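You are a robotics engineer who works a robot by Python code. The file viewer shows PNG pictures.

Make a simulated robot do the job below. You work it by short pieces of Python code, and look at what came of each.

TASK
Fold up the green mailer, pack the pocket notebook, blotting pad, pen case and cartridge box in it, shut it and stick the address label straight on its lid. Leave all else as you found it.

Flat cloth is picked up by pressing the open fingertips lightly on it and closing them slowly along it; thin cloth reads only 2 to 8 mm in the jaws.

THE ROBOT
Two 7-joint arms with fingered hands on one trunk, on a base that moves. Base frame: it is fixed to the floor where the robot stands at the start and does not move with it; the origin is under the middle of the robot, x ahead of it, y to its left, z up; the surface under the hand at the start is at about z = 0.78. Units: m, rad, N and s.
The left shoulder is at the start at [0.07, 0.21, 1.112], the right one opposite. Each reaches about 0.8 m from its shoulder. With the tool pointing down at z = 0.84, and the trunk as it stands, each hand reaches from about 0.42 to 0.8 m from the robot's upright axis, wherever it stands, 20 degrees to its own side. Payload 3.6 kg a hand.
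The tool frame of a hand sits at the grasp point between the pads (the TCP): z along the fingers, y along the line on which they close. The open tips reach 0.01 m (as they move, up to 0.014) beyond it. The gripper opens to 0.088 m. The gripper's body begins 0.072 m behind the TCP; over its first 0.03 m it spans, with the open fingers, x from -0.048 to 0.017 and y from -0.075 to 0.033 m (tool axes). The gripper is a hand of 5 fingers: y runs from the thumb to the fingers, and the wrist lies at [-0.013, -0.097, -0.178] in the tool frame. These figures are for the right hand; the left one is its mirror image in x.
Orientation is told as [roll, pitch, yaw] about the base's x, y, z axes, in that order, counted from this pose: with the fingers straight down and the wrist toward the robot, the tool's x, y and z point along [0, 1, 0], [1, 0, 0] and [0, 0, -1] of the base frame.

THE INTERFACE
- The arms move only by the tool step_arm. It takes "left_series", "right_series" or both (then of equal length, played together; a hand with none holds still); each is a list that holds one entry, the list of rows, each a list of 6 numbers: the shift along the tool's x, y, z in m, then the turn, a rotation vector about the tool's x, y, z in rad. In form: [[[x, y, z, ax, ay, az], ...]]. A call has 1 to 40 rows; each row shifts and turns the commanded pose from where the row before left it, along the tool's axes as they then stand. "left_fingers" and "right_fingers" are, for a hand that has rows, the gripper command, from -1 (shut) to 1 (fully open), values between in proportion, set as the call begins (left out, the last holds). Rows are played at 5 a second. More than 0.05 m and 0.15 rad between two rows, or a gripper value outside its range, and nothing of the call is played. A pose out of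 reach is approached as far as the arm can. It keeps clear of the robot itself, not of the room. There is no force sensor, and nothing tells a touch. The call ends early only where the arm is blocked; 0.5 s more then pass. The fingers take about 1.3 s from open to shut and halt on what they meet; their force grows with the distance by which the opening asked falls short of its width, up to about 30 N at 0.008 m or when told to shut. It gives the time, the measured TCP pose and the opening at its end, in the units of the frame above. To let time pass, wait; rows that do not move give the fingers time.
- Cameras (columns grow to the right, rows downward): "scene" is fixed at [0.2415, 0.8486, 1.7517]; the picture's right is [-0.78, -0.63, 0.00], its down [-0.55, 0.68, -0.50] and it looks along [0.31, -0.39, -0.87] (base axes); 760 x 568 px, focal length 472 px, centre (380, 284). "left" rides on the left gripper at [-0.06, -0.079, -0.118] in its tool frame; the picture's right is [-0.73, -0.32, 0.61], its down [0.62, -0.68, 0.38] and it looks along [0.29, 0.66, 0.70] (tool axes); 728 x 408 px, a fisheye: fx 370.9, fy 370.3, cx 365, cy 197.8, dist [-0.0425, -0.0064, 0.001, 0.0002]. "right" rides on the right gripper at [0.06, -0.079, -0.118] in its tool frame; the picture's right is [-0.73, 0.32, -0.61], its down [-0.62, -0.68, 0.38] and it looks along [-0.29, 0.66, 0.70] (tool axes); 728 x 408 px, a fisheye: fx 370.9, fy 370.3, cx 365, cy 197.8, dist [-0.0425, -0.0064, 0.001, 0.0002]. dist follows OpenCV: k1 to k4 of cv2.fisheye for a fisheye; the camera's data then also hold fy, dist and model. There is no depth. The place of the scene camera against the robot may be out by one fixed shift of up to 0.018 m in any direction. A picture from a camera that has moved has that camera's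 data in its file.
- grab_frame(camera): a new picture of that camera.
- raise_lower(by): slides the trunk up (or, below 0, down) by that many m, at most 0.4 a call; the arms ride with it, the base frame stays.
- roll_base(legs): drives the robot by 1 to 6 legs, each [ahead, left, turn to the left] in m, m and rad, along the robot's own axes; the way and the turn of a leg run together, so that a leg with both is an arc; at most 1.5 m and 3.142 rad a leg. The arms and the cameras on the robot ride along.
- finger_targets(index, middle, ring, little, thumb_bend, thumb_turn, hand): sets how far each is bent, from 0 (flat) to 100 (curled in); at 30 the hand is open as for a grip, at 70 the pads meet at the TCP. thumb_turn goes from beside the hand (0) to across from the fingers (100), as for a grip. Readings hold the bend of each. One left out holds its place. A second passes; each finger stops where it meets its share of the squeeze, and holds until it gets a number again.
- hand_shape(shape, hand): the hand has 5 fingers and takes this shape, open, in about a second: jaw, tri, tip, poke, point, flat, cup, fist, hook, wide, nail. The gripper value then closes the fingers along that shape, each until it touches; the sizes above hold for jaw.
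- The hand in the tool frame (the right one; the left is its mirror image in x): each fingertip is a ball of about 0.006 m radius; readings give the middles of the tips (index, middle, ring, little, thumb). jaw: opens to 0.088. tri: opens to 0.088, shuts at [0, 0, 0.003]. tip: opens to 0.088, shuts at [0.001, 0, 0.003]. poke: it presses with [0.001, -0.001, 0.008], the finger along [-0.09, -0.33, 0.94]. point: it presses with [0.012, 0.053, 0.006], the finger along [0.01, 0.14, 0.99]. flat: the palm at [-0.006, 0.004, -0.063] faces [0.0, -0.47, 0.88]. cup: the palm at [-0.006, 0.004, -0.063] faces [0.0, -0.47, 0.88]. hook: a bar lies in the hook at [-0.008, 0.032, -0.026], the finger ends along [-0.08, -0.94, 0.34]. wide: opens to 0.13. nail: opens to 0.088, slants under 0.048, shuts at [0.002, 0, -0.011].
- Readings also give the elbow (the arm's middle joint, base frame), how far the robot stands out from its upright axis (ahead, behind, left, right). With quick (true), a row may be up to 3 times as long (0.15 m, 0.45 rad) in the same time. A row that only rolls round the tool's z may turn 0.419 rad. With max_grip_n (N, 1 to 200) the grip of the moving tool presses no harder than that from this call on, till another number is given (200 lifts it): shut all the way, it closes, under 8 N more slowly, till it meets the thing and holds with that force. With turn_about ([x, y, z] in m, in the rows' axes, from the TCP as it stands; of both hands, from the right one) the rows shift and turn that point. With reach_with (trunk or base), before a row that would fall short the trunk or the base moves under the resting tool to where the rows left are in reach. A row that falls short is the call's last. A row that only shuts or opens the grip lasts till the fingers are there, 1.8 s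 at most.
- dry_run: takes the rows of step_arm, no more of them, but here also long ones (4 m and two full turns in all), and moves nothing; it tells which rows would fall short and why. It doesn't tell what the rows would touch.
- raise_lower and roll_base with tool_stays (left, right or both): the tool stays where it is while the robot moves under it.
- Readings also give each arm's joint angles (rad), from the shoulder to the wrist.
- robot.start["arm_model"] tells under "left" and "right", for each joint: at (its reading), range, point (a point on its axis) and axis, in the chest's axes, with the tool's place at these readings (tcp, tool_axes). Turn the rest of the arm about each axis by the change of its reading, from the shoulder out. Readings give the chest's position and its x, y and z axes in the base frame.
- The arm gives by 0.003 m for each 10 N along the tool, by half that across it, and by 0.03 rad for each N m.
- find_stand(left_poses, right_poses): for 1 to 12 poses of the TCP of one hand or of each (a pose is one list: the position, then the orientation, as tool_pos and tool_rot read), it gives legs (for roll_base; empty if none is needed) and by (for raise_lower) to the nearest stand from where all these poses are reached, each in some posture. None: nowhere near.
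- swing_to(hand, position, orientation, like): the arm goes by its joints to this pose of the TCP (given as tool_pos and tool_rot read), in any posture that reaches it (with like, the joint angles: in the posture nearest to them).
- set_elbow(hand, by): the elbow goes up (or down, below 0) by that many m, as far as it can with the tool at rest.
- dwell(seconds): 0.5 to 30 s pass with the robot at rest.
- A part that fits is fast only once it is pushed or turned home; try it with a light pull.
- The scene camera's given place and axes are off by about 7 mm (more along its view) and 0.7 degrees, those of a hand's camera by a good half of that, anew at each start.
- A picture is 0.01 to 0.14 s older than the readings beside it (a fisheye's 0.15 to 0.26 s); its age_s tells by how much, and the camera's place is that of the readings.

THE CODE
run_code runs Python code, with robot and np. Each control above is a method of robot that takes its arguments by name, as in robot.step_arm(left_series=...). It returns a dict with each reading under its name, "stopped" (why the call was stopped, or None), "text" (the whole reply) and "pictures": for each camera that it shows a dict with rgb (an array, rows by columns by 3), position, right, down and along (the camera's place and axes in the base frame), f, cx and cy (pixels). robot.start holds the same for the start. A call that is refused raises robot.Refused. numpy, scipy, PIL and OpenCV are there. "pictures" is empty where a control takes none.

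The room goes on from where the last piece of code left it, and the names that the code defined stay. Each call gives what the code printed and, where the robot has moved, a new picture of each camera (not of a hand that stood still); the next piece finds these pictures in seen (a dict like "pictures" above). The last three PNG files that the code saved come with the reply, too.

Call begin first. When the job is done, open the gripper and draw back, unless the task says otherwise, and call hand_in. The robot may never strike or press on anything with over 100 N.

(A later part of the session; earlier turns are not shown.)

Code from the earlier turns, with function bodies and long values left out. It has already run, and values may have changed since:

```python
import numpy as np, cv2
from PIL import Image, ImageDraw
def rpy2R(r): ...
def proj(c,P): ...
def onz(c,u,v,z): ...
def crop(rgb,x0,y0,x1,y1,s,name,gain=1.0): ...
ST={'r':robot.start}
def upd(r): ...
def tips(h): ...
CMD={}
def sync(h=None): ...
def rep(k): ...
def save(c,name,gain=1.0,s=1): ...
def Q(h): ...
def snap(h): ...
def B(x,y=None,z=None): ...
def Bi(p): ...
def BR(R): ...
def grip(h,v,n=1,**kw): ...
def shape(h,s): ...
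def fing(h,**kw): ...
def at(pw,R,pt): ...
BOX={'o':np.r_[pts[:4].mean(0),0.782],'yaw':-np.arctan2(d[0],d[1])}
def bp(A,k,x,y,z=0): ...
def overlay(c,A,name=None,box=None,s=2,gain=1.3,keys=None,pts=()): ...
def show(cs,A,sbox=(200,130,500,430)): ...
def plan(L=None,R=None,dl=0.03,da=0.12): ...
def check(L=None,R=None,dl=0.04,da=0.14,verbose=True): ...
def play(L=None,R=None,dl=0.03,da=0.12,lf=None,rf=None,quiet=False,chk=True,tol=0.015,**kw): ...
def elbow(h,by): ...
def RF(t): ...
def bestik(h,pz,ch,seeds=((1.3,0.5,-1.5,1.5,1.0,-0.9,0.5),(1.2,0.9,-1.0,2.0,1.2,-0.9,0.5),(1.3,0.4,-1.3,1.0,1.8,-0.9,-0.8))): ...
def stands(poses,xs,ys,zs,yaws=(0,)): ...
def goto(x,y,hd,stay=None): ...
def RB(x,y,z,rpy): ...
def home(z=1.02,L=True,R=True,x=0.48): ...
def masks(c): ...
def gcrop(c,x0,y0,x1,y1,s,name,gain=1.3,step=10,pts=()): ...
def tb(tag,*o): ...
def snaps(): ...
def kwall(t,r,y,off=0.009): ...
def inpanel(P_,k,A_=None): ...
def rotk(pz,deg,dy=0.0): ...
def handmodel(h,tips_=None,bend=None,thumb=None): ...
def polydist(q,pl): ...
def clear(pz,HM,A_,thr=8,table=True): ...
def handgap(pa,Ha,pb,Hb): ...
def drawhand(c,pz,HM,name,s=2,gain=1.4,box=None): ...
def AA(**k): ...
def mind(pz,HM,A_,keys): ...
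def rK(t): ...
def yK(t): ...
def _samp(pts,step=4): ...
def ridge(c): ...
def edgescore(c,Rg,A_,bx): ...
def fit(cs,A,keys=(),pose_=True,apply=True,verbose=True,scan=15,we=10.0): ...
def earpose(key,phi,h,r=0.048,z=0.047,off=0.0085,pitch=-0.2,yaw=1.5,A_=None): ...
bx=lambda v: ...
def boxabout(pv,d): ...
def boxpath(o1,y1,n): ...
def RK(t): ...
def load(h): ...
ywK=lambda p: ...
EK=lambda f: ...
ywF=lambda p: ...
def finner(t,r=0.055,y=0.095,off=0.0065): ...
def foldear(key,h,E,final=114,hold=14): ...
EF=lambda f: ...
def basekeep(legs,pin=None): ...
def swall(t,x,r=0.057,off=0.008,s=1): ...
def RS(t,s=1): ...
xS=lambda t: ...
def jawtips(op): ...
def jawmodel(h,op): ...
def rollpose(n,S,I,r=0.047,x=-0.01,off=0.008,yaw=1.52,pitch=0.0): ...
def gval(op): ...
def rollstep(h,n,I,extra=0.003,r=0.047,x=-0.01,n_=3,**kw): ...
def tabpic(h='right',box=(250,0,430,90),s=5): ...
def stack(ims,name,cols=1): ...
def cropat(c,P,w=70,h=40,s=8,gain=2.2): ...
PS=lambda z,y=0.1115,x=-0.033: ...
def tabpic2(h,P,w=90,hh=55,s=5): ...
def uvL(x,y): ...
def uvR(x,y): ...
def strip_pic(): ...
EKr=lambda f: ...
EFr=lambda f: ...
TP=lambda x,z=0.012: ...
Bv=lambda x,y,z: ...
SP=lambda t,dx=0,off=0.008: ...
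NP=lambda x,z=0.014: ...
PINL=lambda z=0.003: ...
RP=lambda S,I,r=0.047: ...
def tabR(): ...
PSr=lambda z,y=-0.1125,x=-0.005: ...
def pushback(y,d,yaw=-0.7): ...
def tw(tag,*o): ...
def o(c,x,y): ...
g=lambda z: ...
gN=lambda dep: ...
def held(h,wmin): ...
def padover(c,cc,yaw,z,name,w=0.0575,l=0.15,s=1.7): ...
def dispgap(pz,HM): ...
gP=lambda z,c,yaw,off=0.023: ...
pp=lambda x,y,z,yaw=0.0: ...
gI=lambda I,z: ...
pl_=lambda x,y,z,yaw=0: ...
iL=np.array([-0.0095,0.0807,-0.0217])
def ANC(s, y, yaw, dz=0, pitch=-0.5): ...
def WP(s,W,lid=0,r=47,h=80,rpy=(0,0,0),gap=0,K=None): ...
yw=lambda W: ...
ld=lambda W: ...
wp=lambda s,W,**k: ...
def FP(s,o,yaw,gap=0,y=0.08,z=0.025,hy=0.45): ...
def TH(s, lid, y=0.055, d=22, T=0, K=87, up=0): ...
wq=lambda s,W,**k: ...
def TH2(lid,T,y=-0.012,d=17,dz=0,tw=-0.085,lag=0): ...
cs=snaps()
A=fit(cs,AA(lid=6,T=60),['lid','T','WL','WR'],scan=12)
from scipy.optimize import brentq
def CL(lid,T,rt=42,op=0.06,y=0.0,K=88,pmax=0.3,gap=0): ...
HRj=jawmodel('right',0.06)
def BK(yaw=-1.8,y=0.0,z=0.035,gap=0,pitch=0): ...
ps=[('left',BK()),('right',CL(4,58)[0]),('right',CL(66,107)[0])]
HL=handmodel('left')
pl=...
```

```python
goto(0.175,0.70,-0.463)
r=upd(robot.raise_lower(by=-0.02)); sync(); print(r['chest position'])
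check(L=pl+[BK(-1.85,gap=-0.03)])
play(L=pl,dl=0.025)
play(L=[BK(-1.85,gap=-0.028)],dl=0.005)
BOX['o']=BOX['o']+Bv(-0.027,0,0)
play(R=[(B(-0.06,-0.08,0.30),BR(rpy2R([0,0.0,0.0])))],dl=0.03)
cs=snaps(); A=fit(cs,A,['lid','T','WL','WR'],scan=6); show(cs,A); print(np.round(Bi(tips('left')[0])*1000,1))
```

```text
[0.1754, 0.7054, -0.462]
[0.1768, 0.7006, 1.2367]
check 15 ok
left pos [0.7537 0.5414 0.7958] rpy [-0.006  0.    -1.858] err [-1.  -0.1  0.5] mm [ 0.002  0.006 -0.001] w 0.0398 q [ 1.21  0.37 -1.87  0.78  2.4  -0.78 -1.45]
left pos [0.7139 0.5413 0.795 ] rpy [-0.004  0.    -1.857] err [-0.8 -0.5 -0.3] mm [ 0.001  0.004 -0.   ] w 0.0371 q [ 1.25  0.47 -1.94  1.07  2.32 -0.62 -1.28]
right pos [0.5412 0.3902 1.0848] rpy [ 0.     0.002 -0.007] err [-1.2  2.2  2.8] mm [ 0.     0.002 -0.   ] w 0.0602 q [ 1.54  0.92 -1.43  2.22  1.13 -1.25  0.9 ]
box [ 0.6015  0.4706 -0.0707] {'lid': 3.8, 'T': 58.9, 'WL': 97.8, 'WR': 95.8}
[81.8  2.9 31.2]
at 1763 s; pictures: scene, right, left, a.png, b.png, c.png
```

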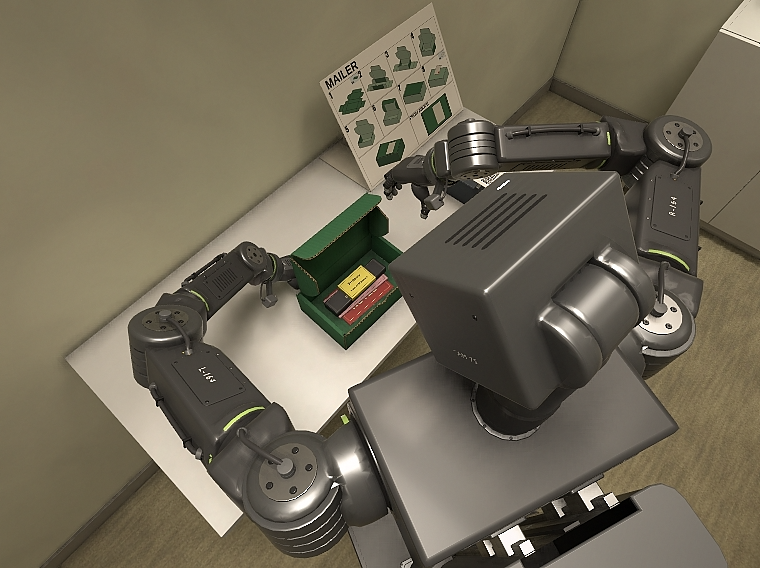

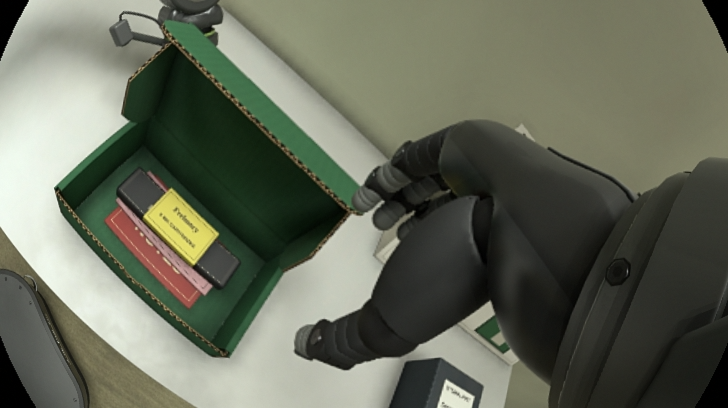

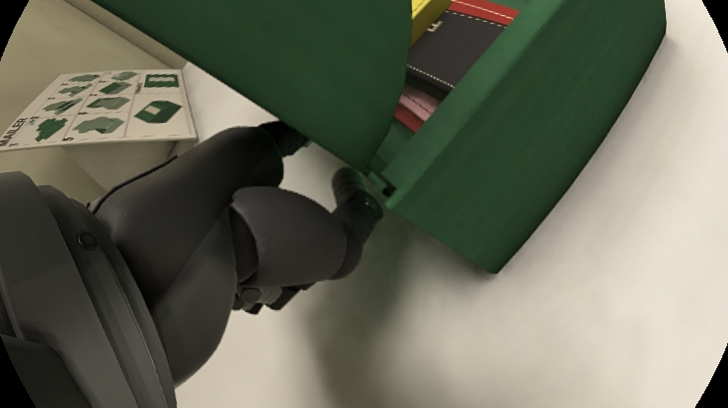

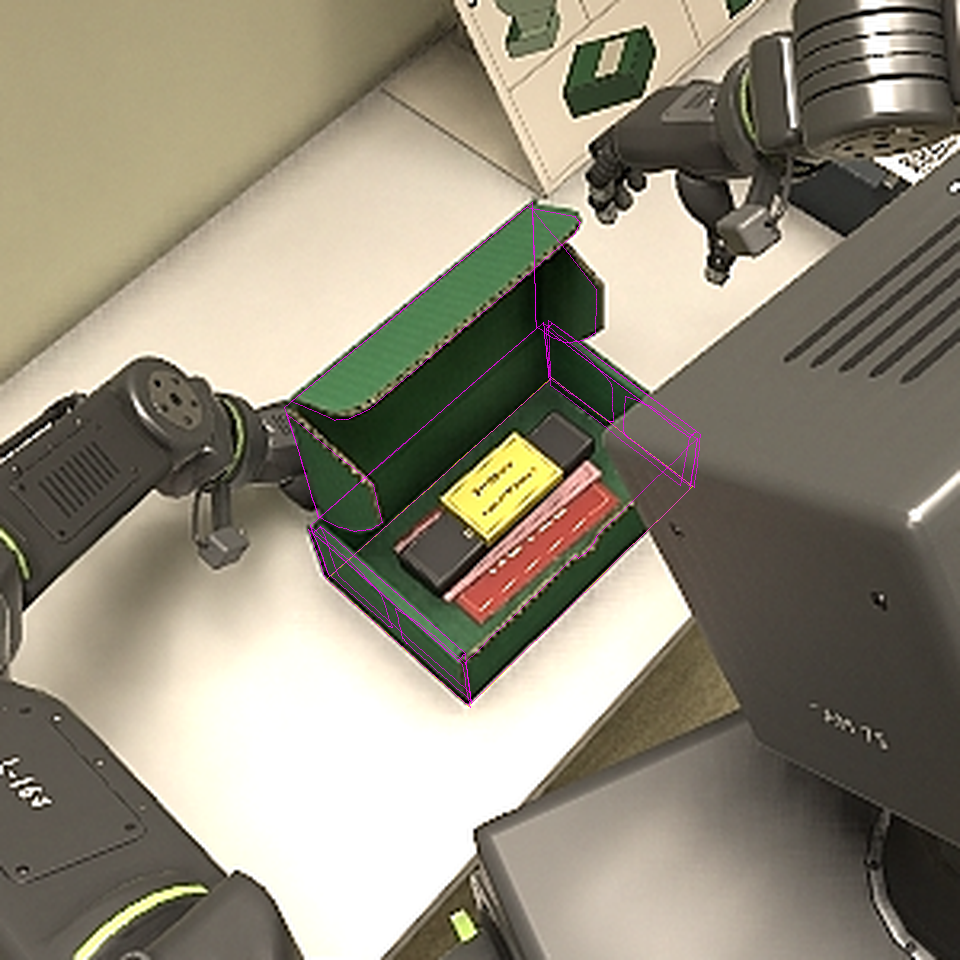

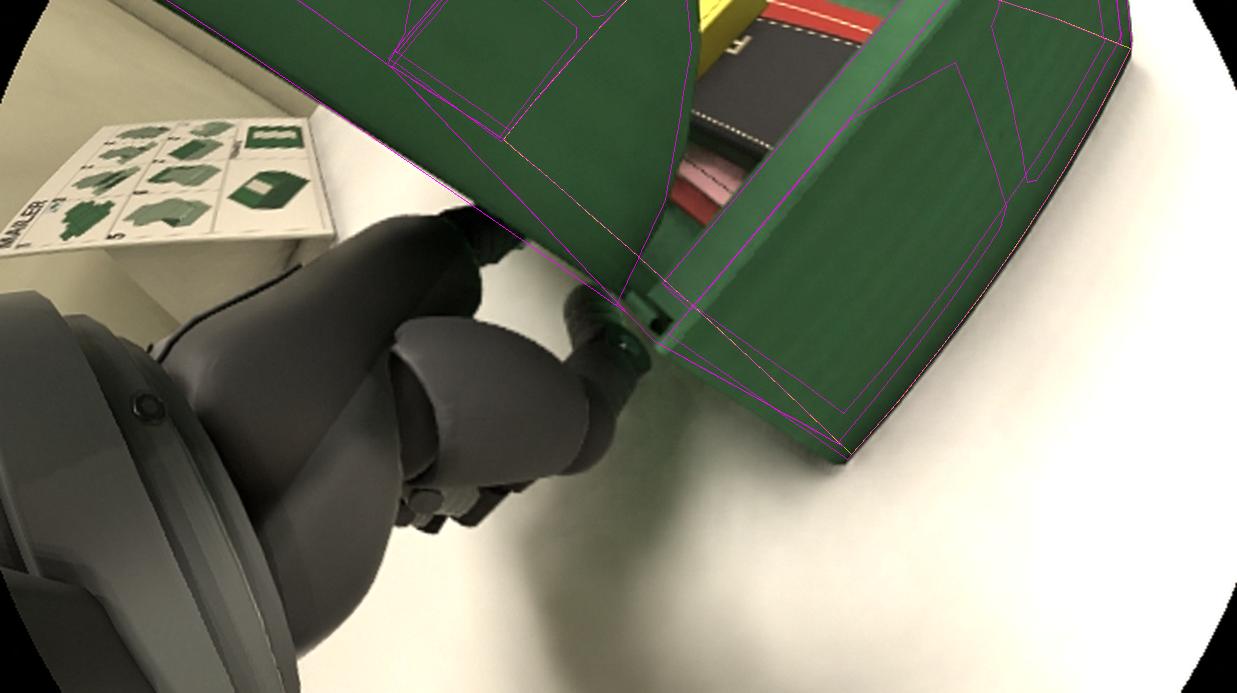

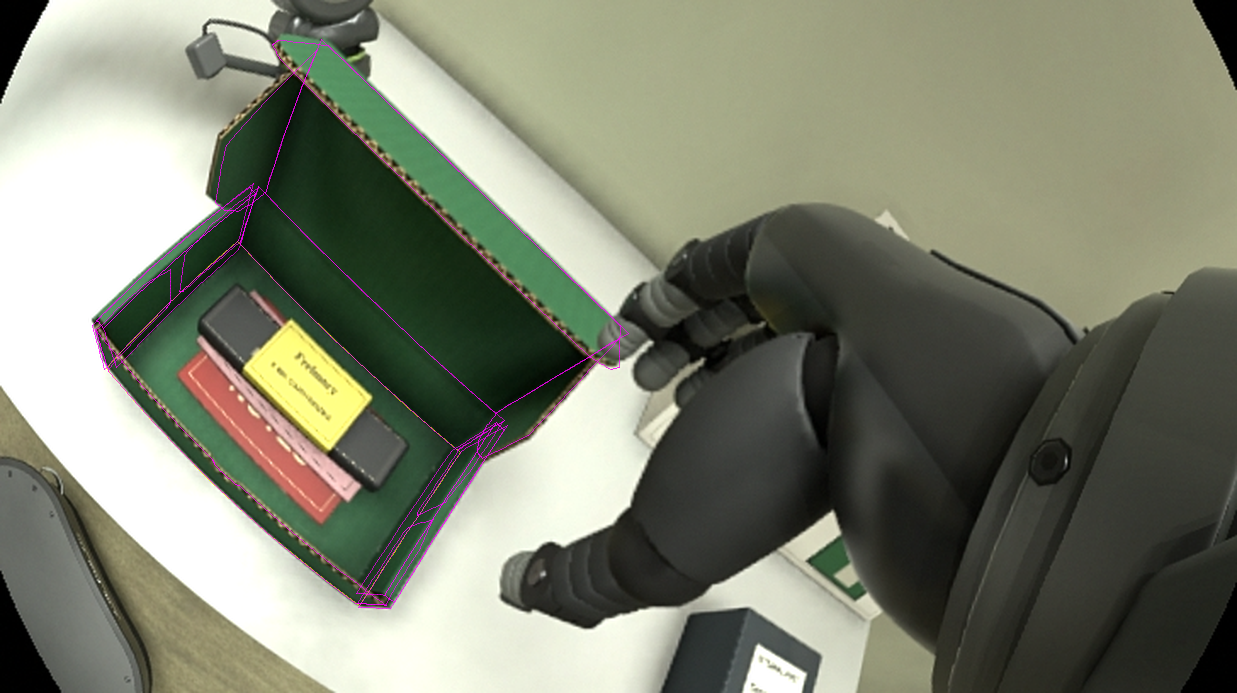

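```python
path=[(4,58),(12,62),(20,67),(27,72),(33,77),(40,85)]
check(R=[CL(4,58,gap=30)[0]]+[CL(l,t)[0] for l,t in path+[(46,97),(52,107),(60,107),(67,107)]])
print(handgap(CMD['left'],HL,CL(4,58)[0],HRj))
play(R=[(B(0.0,-0.03,0.31),BR(rpy2R([0,0.2,0]))),CL(4,58,gap=30)[0],CL(4,58,gap=4)[0]],dl=0.02)
play(R=[CL(l,t)[0] for l,t in path],dl=0.01,da=0.06)
cs=snaps(); A=fit(cs,AA(lid=40,T=85,K=88),['lid','T'],scan=12); show(cs,A); print(inpanel(tips('right')[4],'T'),inpanel(tips('right')[:3],'lid'))
```

```text
check 15 ok
flange-index 114
right pos [0.6755 0.4672 1.0164] rpy [ 0.003  0.303 -0.065] err [0.9 1.8 0.1] mm [0.003 0.003 0.005] w 0.0596 q [ 1.7   0.26 -1.8   1.44  1.46 -1.14  0.83]
right pos [0.5843 0.4724 0.9429] rpy [-0.001  0.172 -0.071] err [-1.4  0.7 -1.1] mm [-0.     0.007 -0.   ] w 0.062 q [ 1.6   0.48 -1.94  1.94  0.98 -1.05  1.28]
box [ 0.6011  0.4706 -0.0821] {'lid': 42.2, 'T': 73.4}
[[323.   1.  -2.]] [[241.   6.  -9.]
 [241.  -8.  -9.]
 [242. -23. -12.]]
at 1770 s; pictures: scene, right, a.png, b.png, c.png
```

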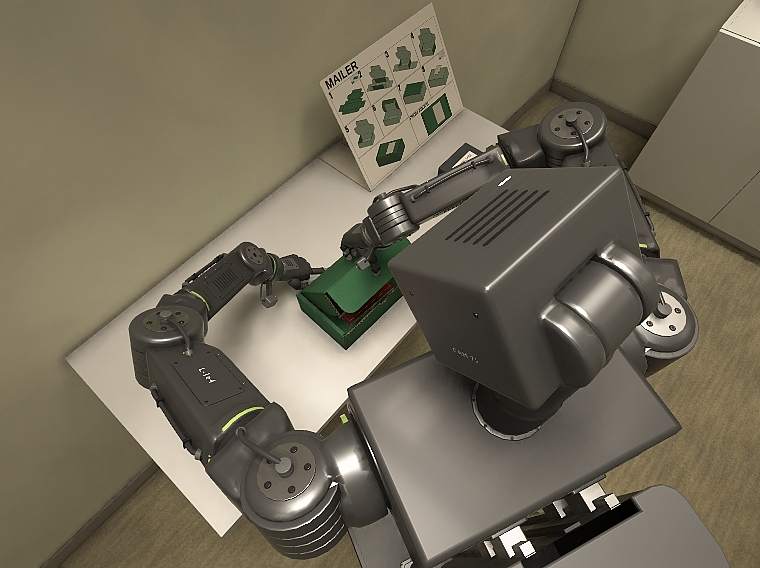

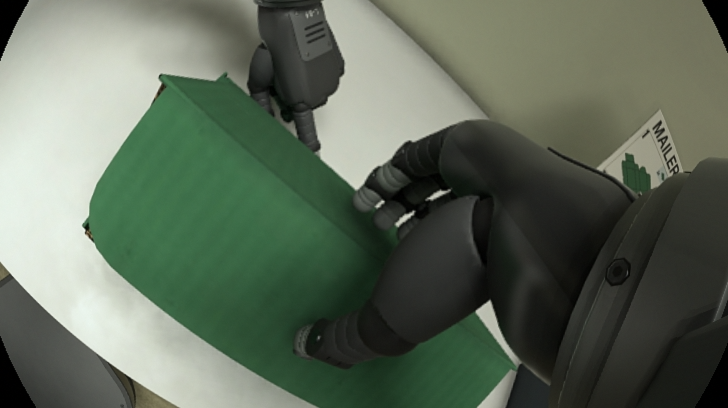

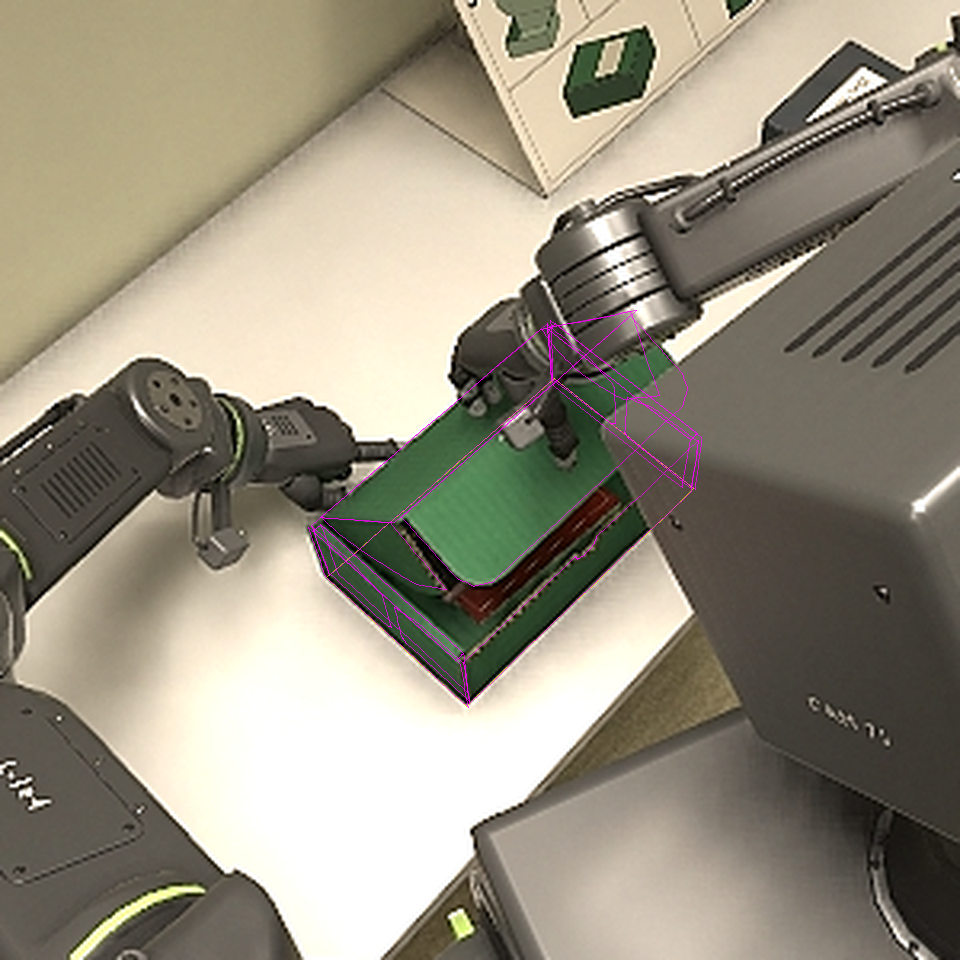

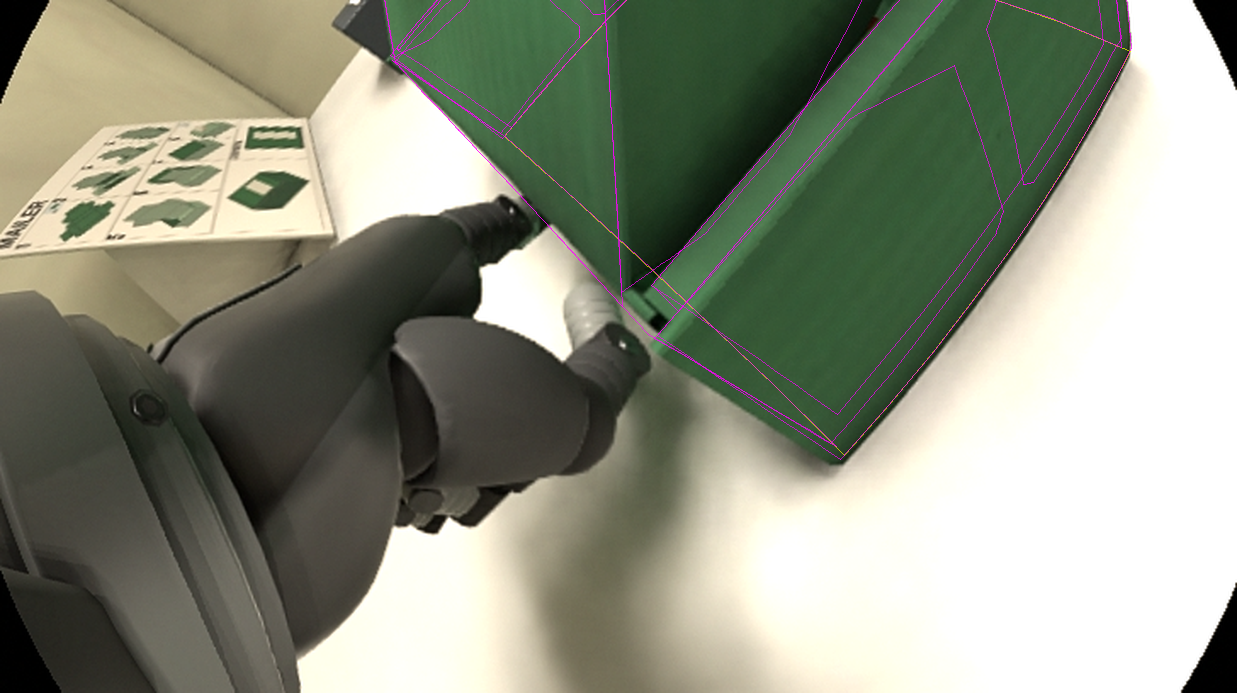

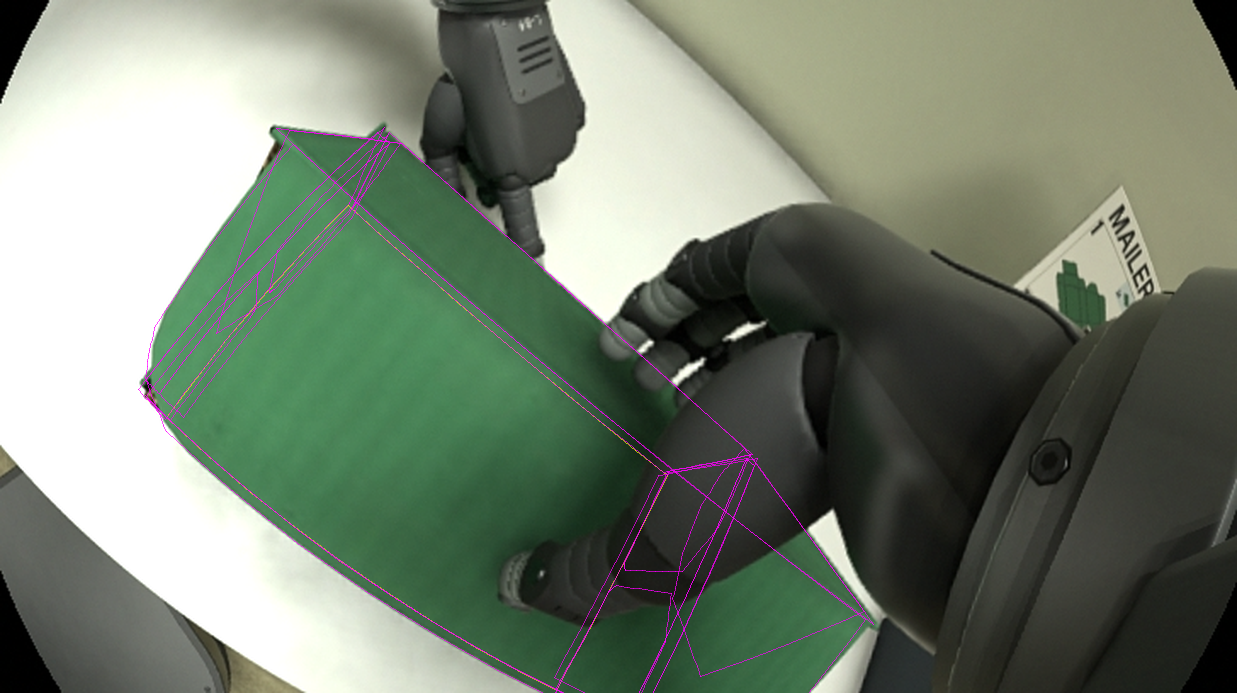

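```python
BOX['yaw']=-0.076
play(R=[CL(l,t,rt=45)[0] for l,t in [(45,92),(48,100),(52,107),(56,109)]],dl=0.008,da=0.06)
cs=snaps(); A=fit(cs,AA(lid=57,T=104,K=88),['lid','T'],scan=10); show(cs,A); print(inpanel(tips('right')[4],'T'),inpanel(tips('right')[:3],'lid'),bp(A,'T',349,0,-1.5),ST['r']['right_fingertips'])
```

```text
right pos [0.5725 0.4746 0.9056] rpy [-0.    -0.178 -0.07 ] err [-3.9  2.1  1.3] mm [0.001 0.011 0.006] w 0.0602 q [ 1.4   0.57 -2.    2.11  0.26 -1.09  1.63]
box [ 0.6026  0.4706 -0.0817] {'lid': 60.2, 'T': 90.7}
[[320.   1.  -2.]] [[231.   7. -11.]
 [231.  -7. -11.]
 [232. -22. -13.]] [-0.0803  0.      0.0907] [[0.0048, 0.0359, 0.0029], [-0.009, 0.0361, 0.0026], [-0.0234, 0.0365, -0.0002], [-0.036, 0.0377, -0.0114], [0.0, -0.0365, 0.0016]]
at 1773 s; pictures: scene, right, left, a.png, b.png, c.png
```

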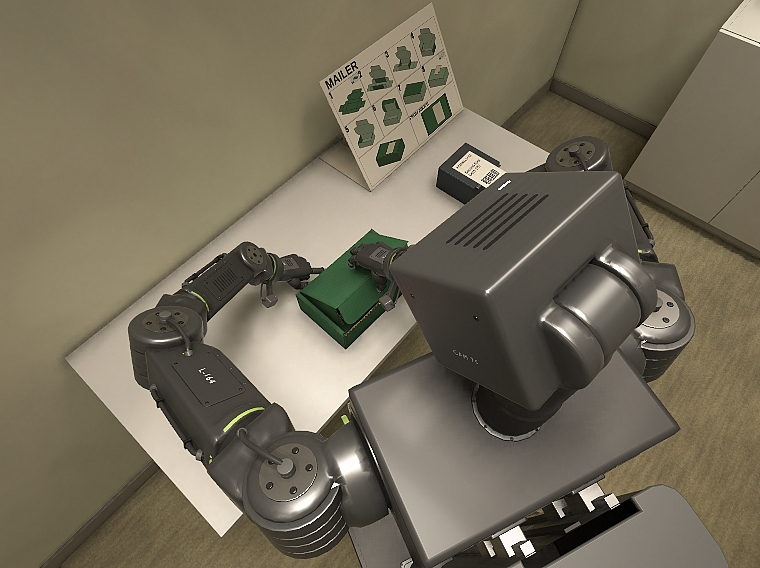

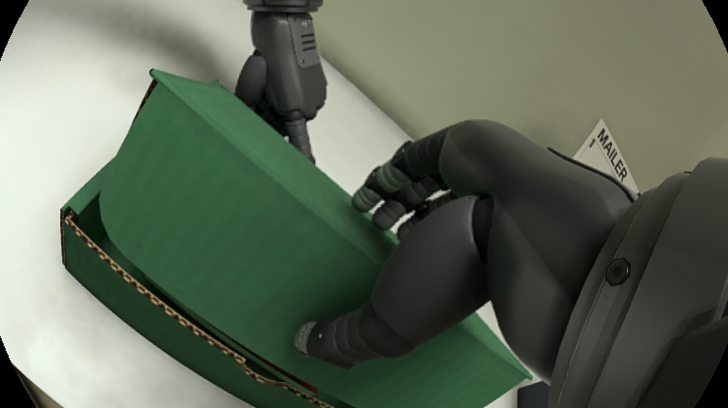

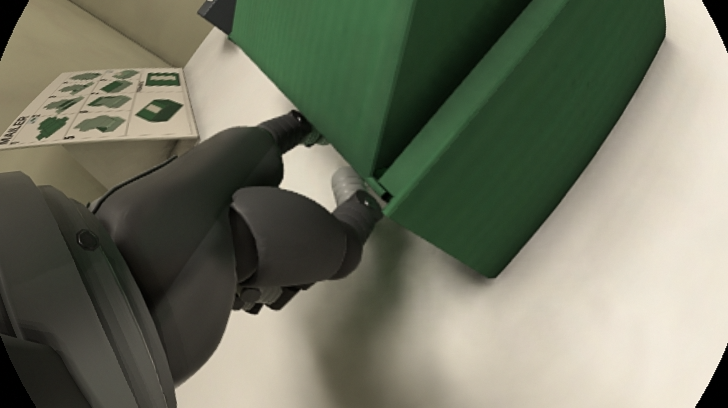

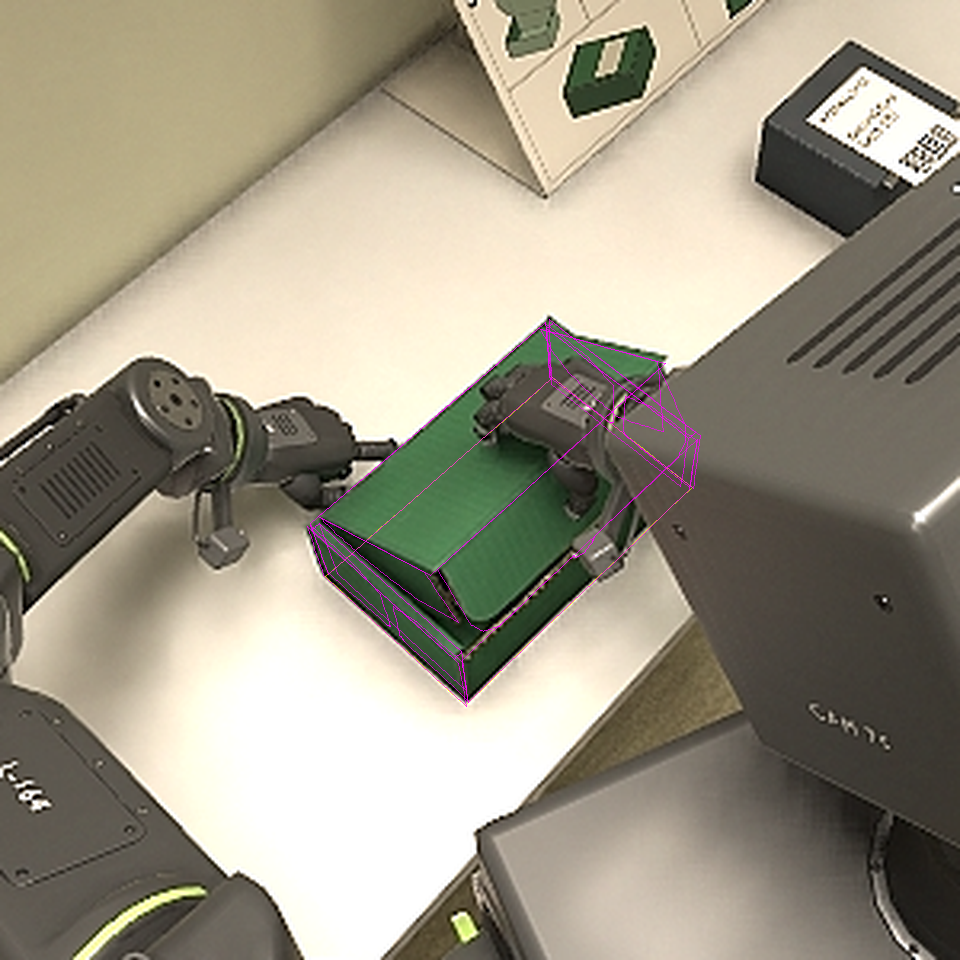

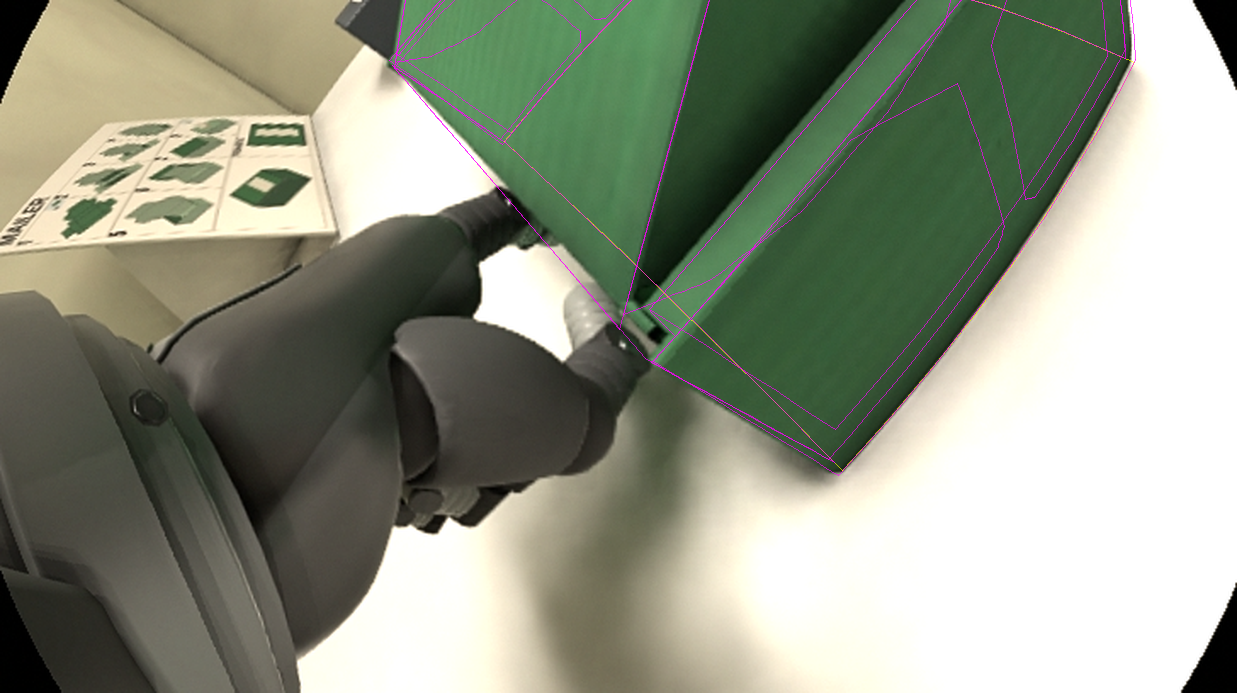

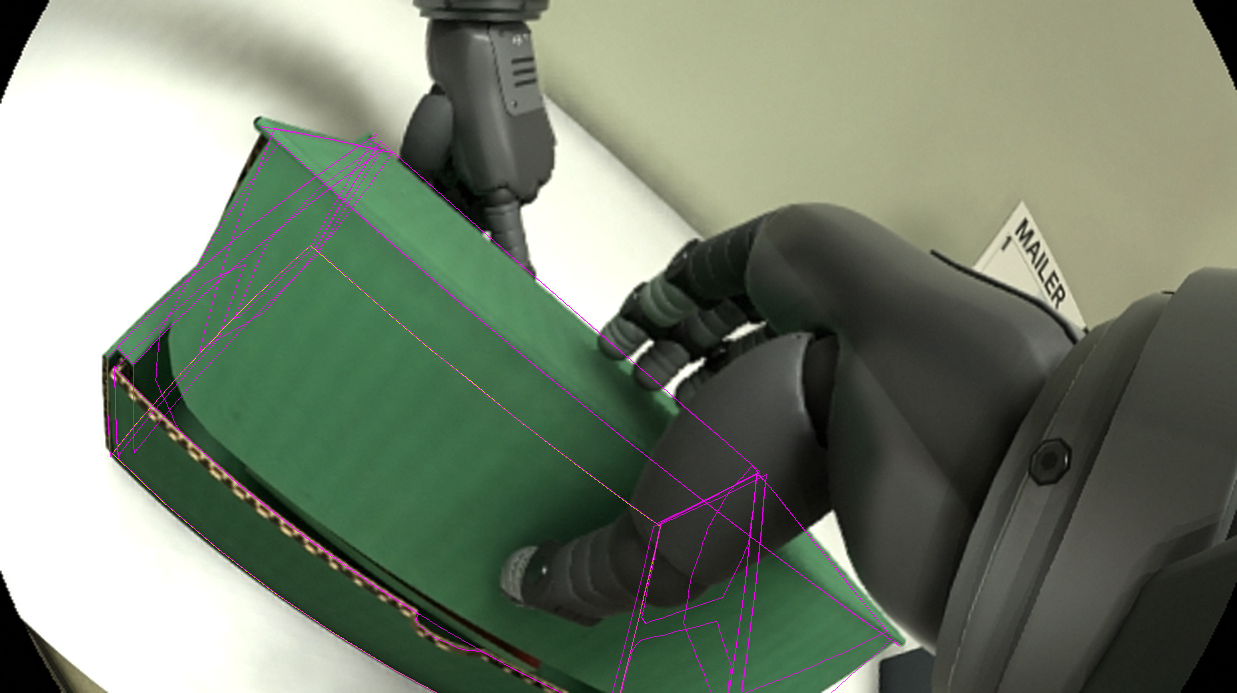

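```python
ims=[]
a=np.clip(np.asarray(cs[2]['rgb'])*1.8,0,255).astype(np.uint8); s=4; x0,y0_,x1,y1_=40,40,340,400
I=Image.fromarray(a).crop((x0,y0_,x1,y1_)).resize(((x1-x0)*3,(y1_-y0_)*3),Image.LANCZOS); d=ImageDraw.Draw(I)
a0=np.clip(np.asarray(cs[0]['rgb'])*1.8,0,255).astype(np.uint8); J=Image.fromarray(a0).crop((310,290,400,360)).resize((1080,840),Image.LANCZOS); dj=ImageDraw.Draw(J)
for (l,t),col in (((58,98),'red'),((58,104),'yellow'),((58,110),'cyan')):
    A_=AA(lid=l,T=t,K=88); P=[B(bp(A_,'T',x,y,-1.5)) for x,y in [(283.5,101.5),(333,101.5),(343,97),(349,86),(349,60),(349,30),(349,0),(349,-20)]]
    d.line([tuple((proj(cs[2],p)+0.5-[x0,y0_])*3) for p in P],fill=col); dj.line([tuple((proj(cs[0],p)+0.5-[310,290])*12) for p in P],fill=col)
    print(l,t,np.round(bp(A_,'T',349,0,-1.5)*1000,1),inpanel(tips('right')[4],'T',A_))
I.save('a.png'); J.save('b.png')
```

```text
58 98 [-72.3   0.   92.2] [[325.   1.  -6.]]
58 104 [-66.1   0.   89.4] [[324.   1. -11.]]
58 110 [-59.5   0.   87.3] [[323.   1. -15.]]
at 1773 s; pictures: a.png, b.png
```

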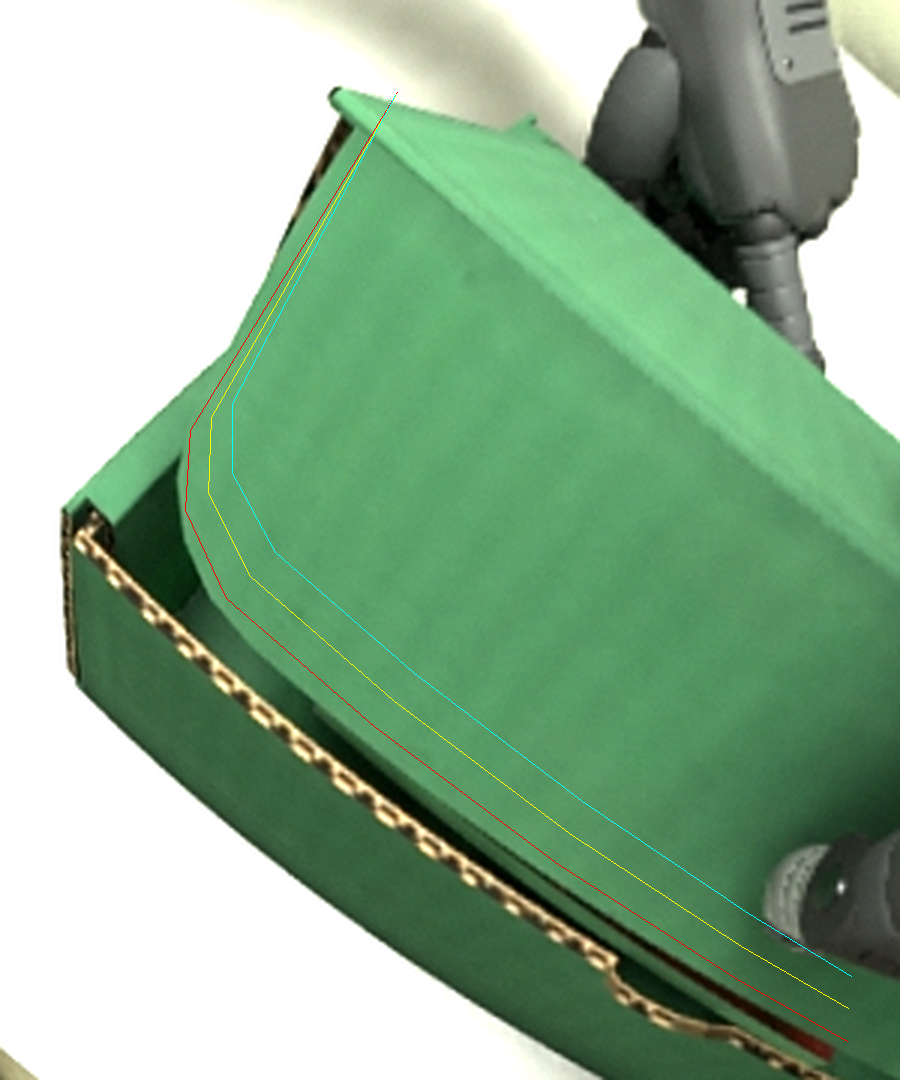

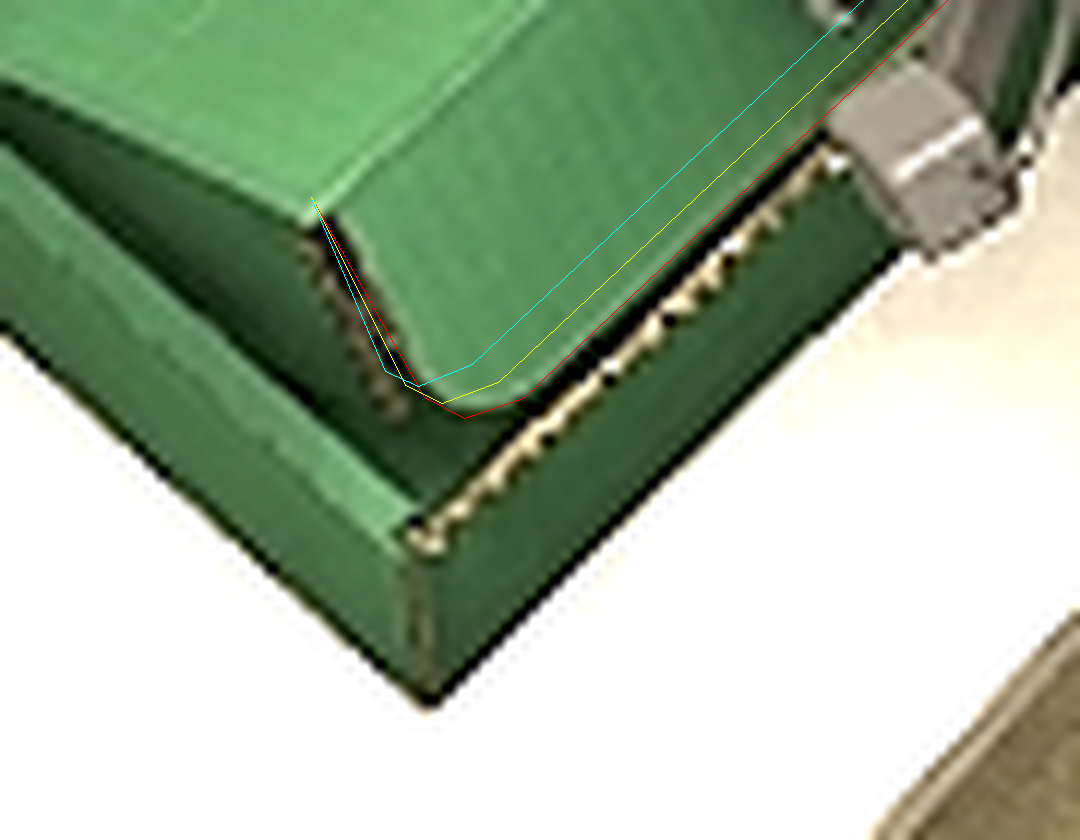

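```python
play(R=[CL(l,t,rt=45)[0] for l,t in [(55,114),(55,119)]],dl=0.006,da=0.06,quiet=True)
c1=snap('right')
play(R=[CL(l,t,rt=45)[0] for l,t in [(60,119),(65,118)]],dl=0.006,da=0.06)
cs=snaps(); save(c1,'a.png',1.6,1.5); save(cs[2],'b.png',1.6,1.5); crop(cs[0]['rgb'],280,220,420,360,7,'c.png',1.6)
```

```text
right pos [0.5767 0.4741 0.8863] rpy [ 0.    -0.301 -0.075] err [-2.   1.5  0.8] mm [0.001 0.01  0.007] w 0.0592 q [ 1.28  0.59 -2.    2.08 -0.   -1.12  1.71]
at 1776 s; pictures: scene, right, a.png, b.png, c.png
```

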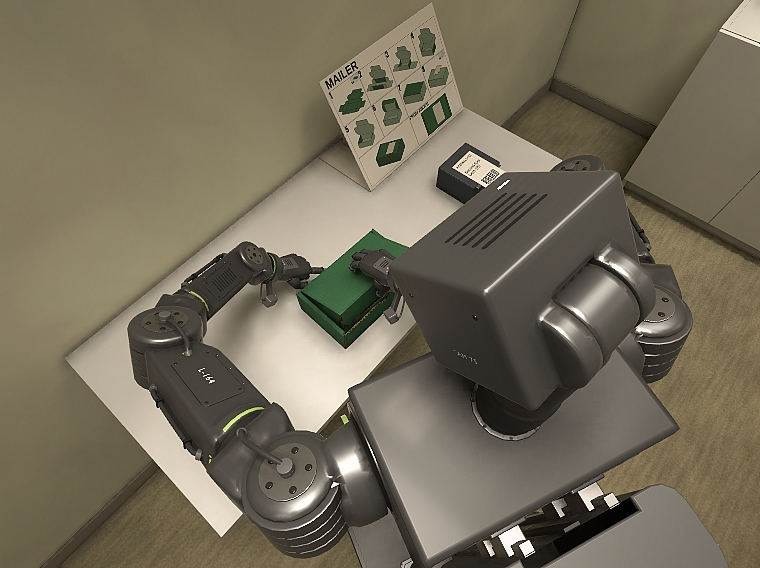

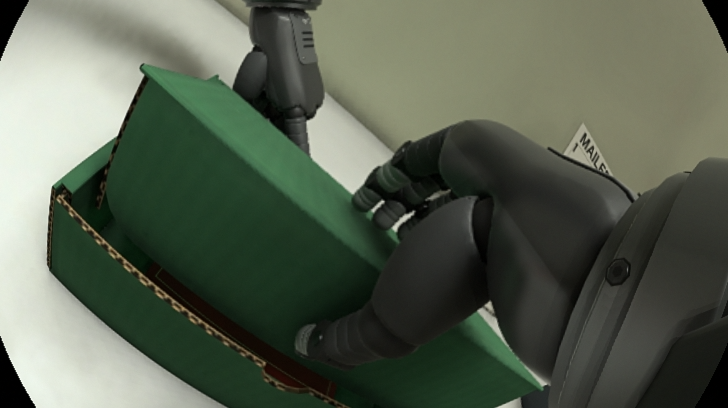

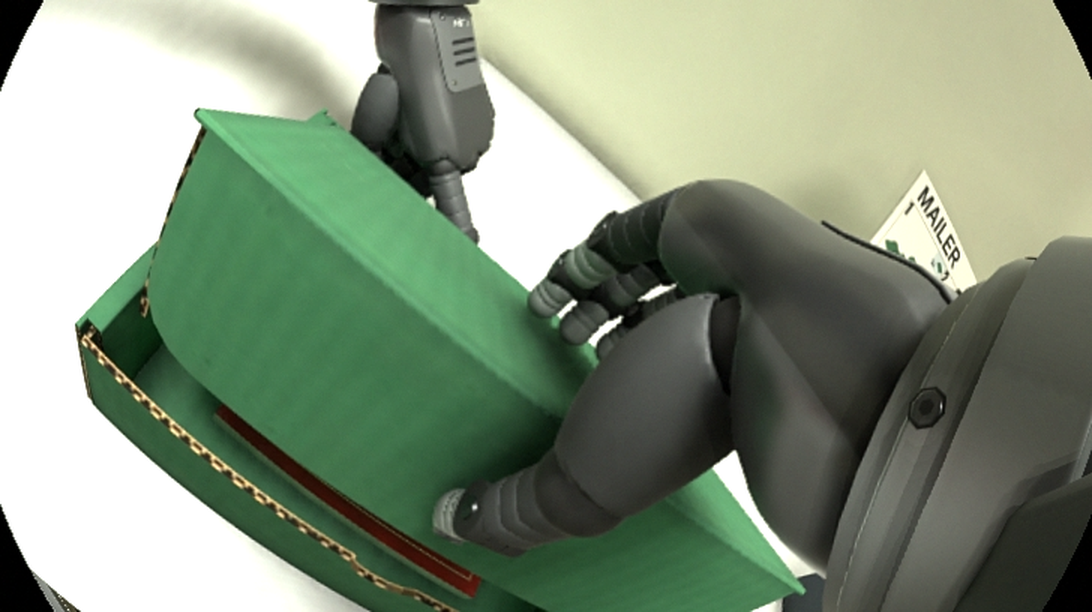

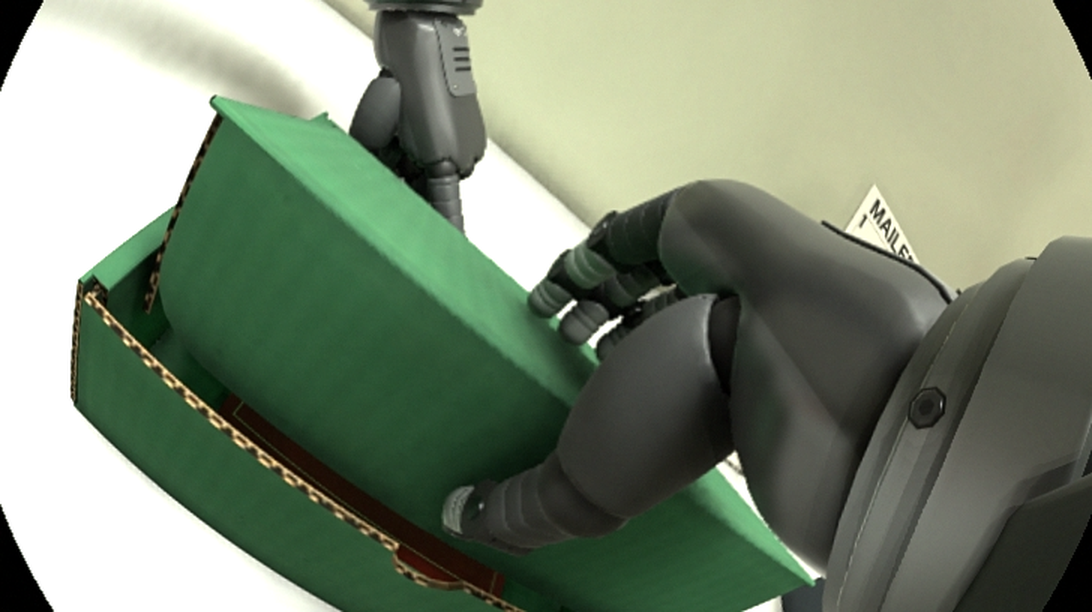

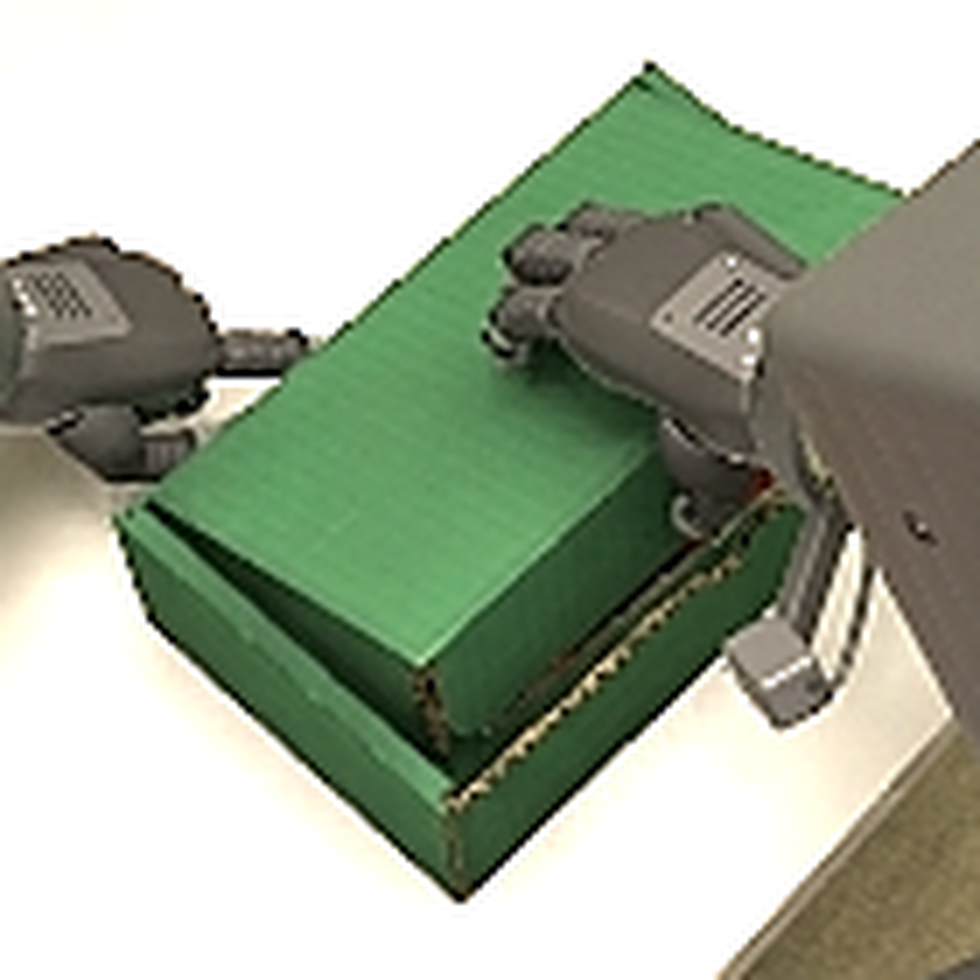

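```python
play(R=[CL(69,113,rt=45)[0]],dl=0.006,da=0.06,quiet=True)
def LP(lid,a,op,pit=0.0,dz=0,y=0.005):
    P=B(bp(AA(lid=lid,K=88),'lid',283.5-a,y*1000,-7.5))+np.array([0,0,dz])
    return at(P,BR(rpy2R([0,pit,0])),[0,op/2+0.006,0.003])
play(R=[LP(70,60,0.06,-0.2),LP(71,52,0.075,-0.05),LP(73,48,0.088,0)],dl=0.008,da=0.07,rf=1.0,quiet=True)
c1=snap('right')
play(R=[LP(l,45,0.088,0) for l in (78,83,87)],dl=0.006); print(load('right'))
cs=snaps(); A=fit(cs,AA(lid=88,T=92,K=88),['lid','K'],scan=6); save(c1,'a.png',1.6,1.5); overlay(cs[2],A,'b.png',None,1.6); crop(cs[0]['rgb'],280,220,420,360,7,'c.png',1.6)
```

```text
right pos [0.5323 0.4827 0.8751] rpy [ 0.    -0.007 -0.081] err [-0.8  1.4  2.2] mm [-0.001 -0.007  0.001] w 0.0796 q [ 1.38  0.56 -2.03  2.12  0.4  -1.12  1.6 ]
(array([-0.8,  1.4,  2.2]), array([-1., -7.,  1.]))
box [ 0.5774  0.4732 -0.0424] {'lid': 82.4, 'K': 88.8}
at 1782 s; pictures: scene, right, left, a.png, b.png, c.png
```

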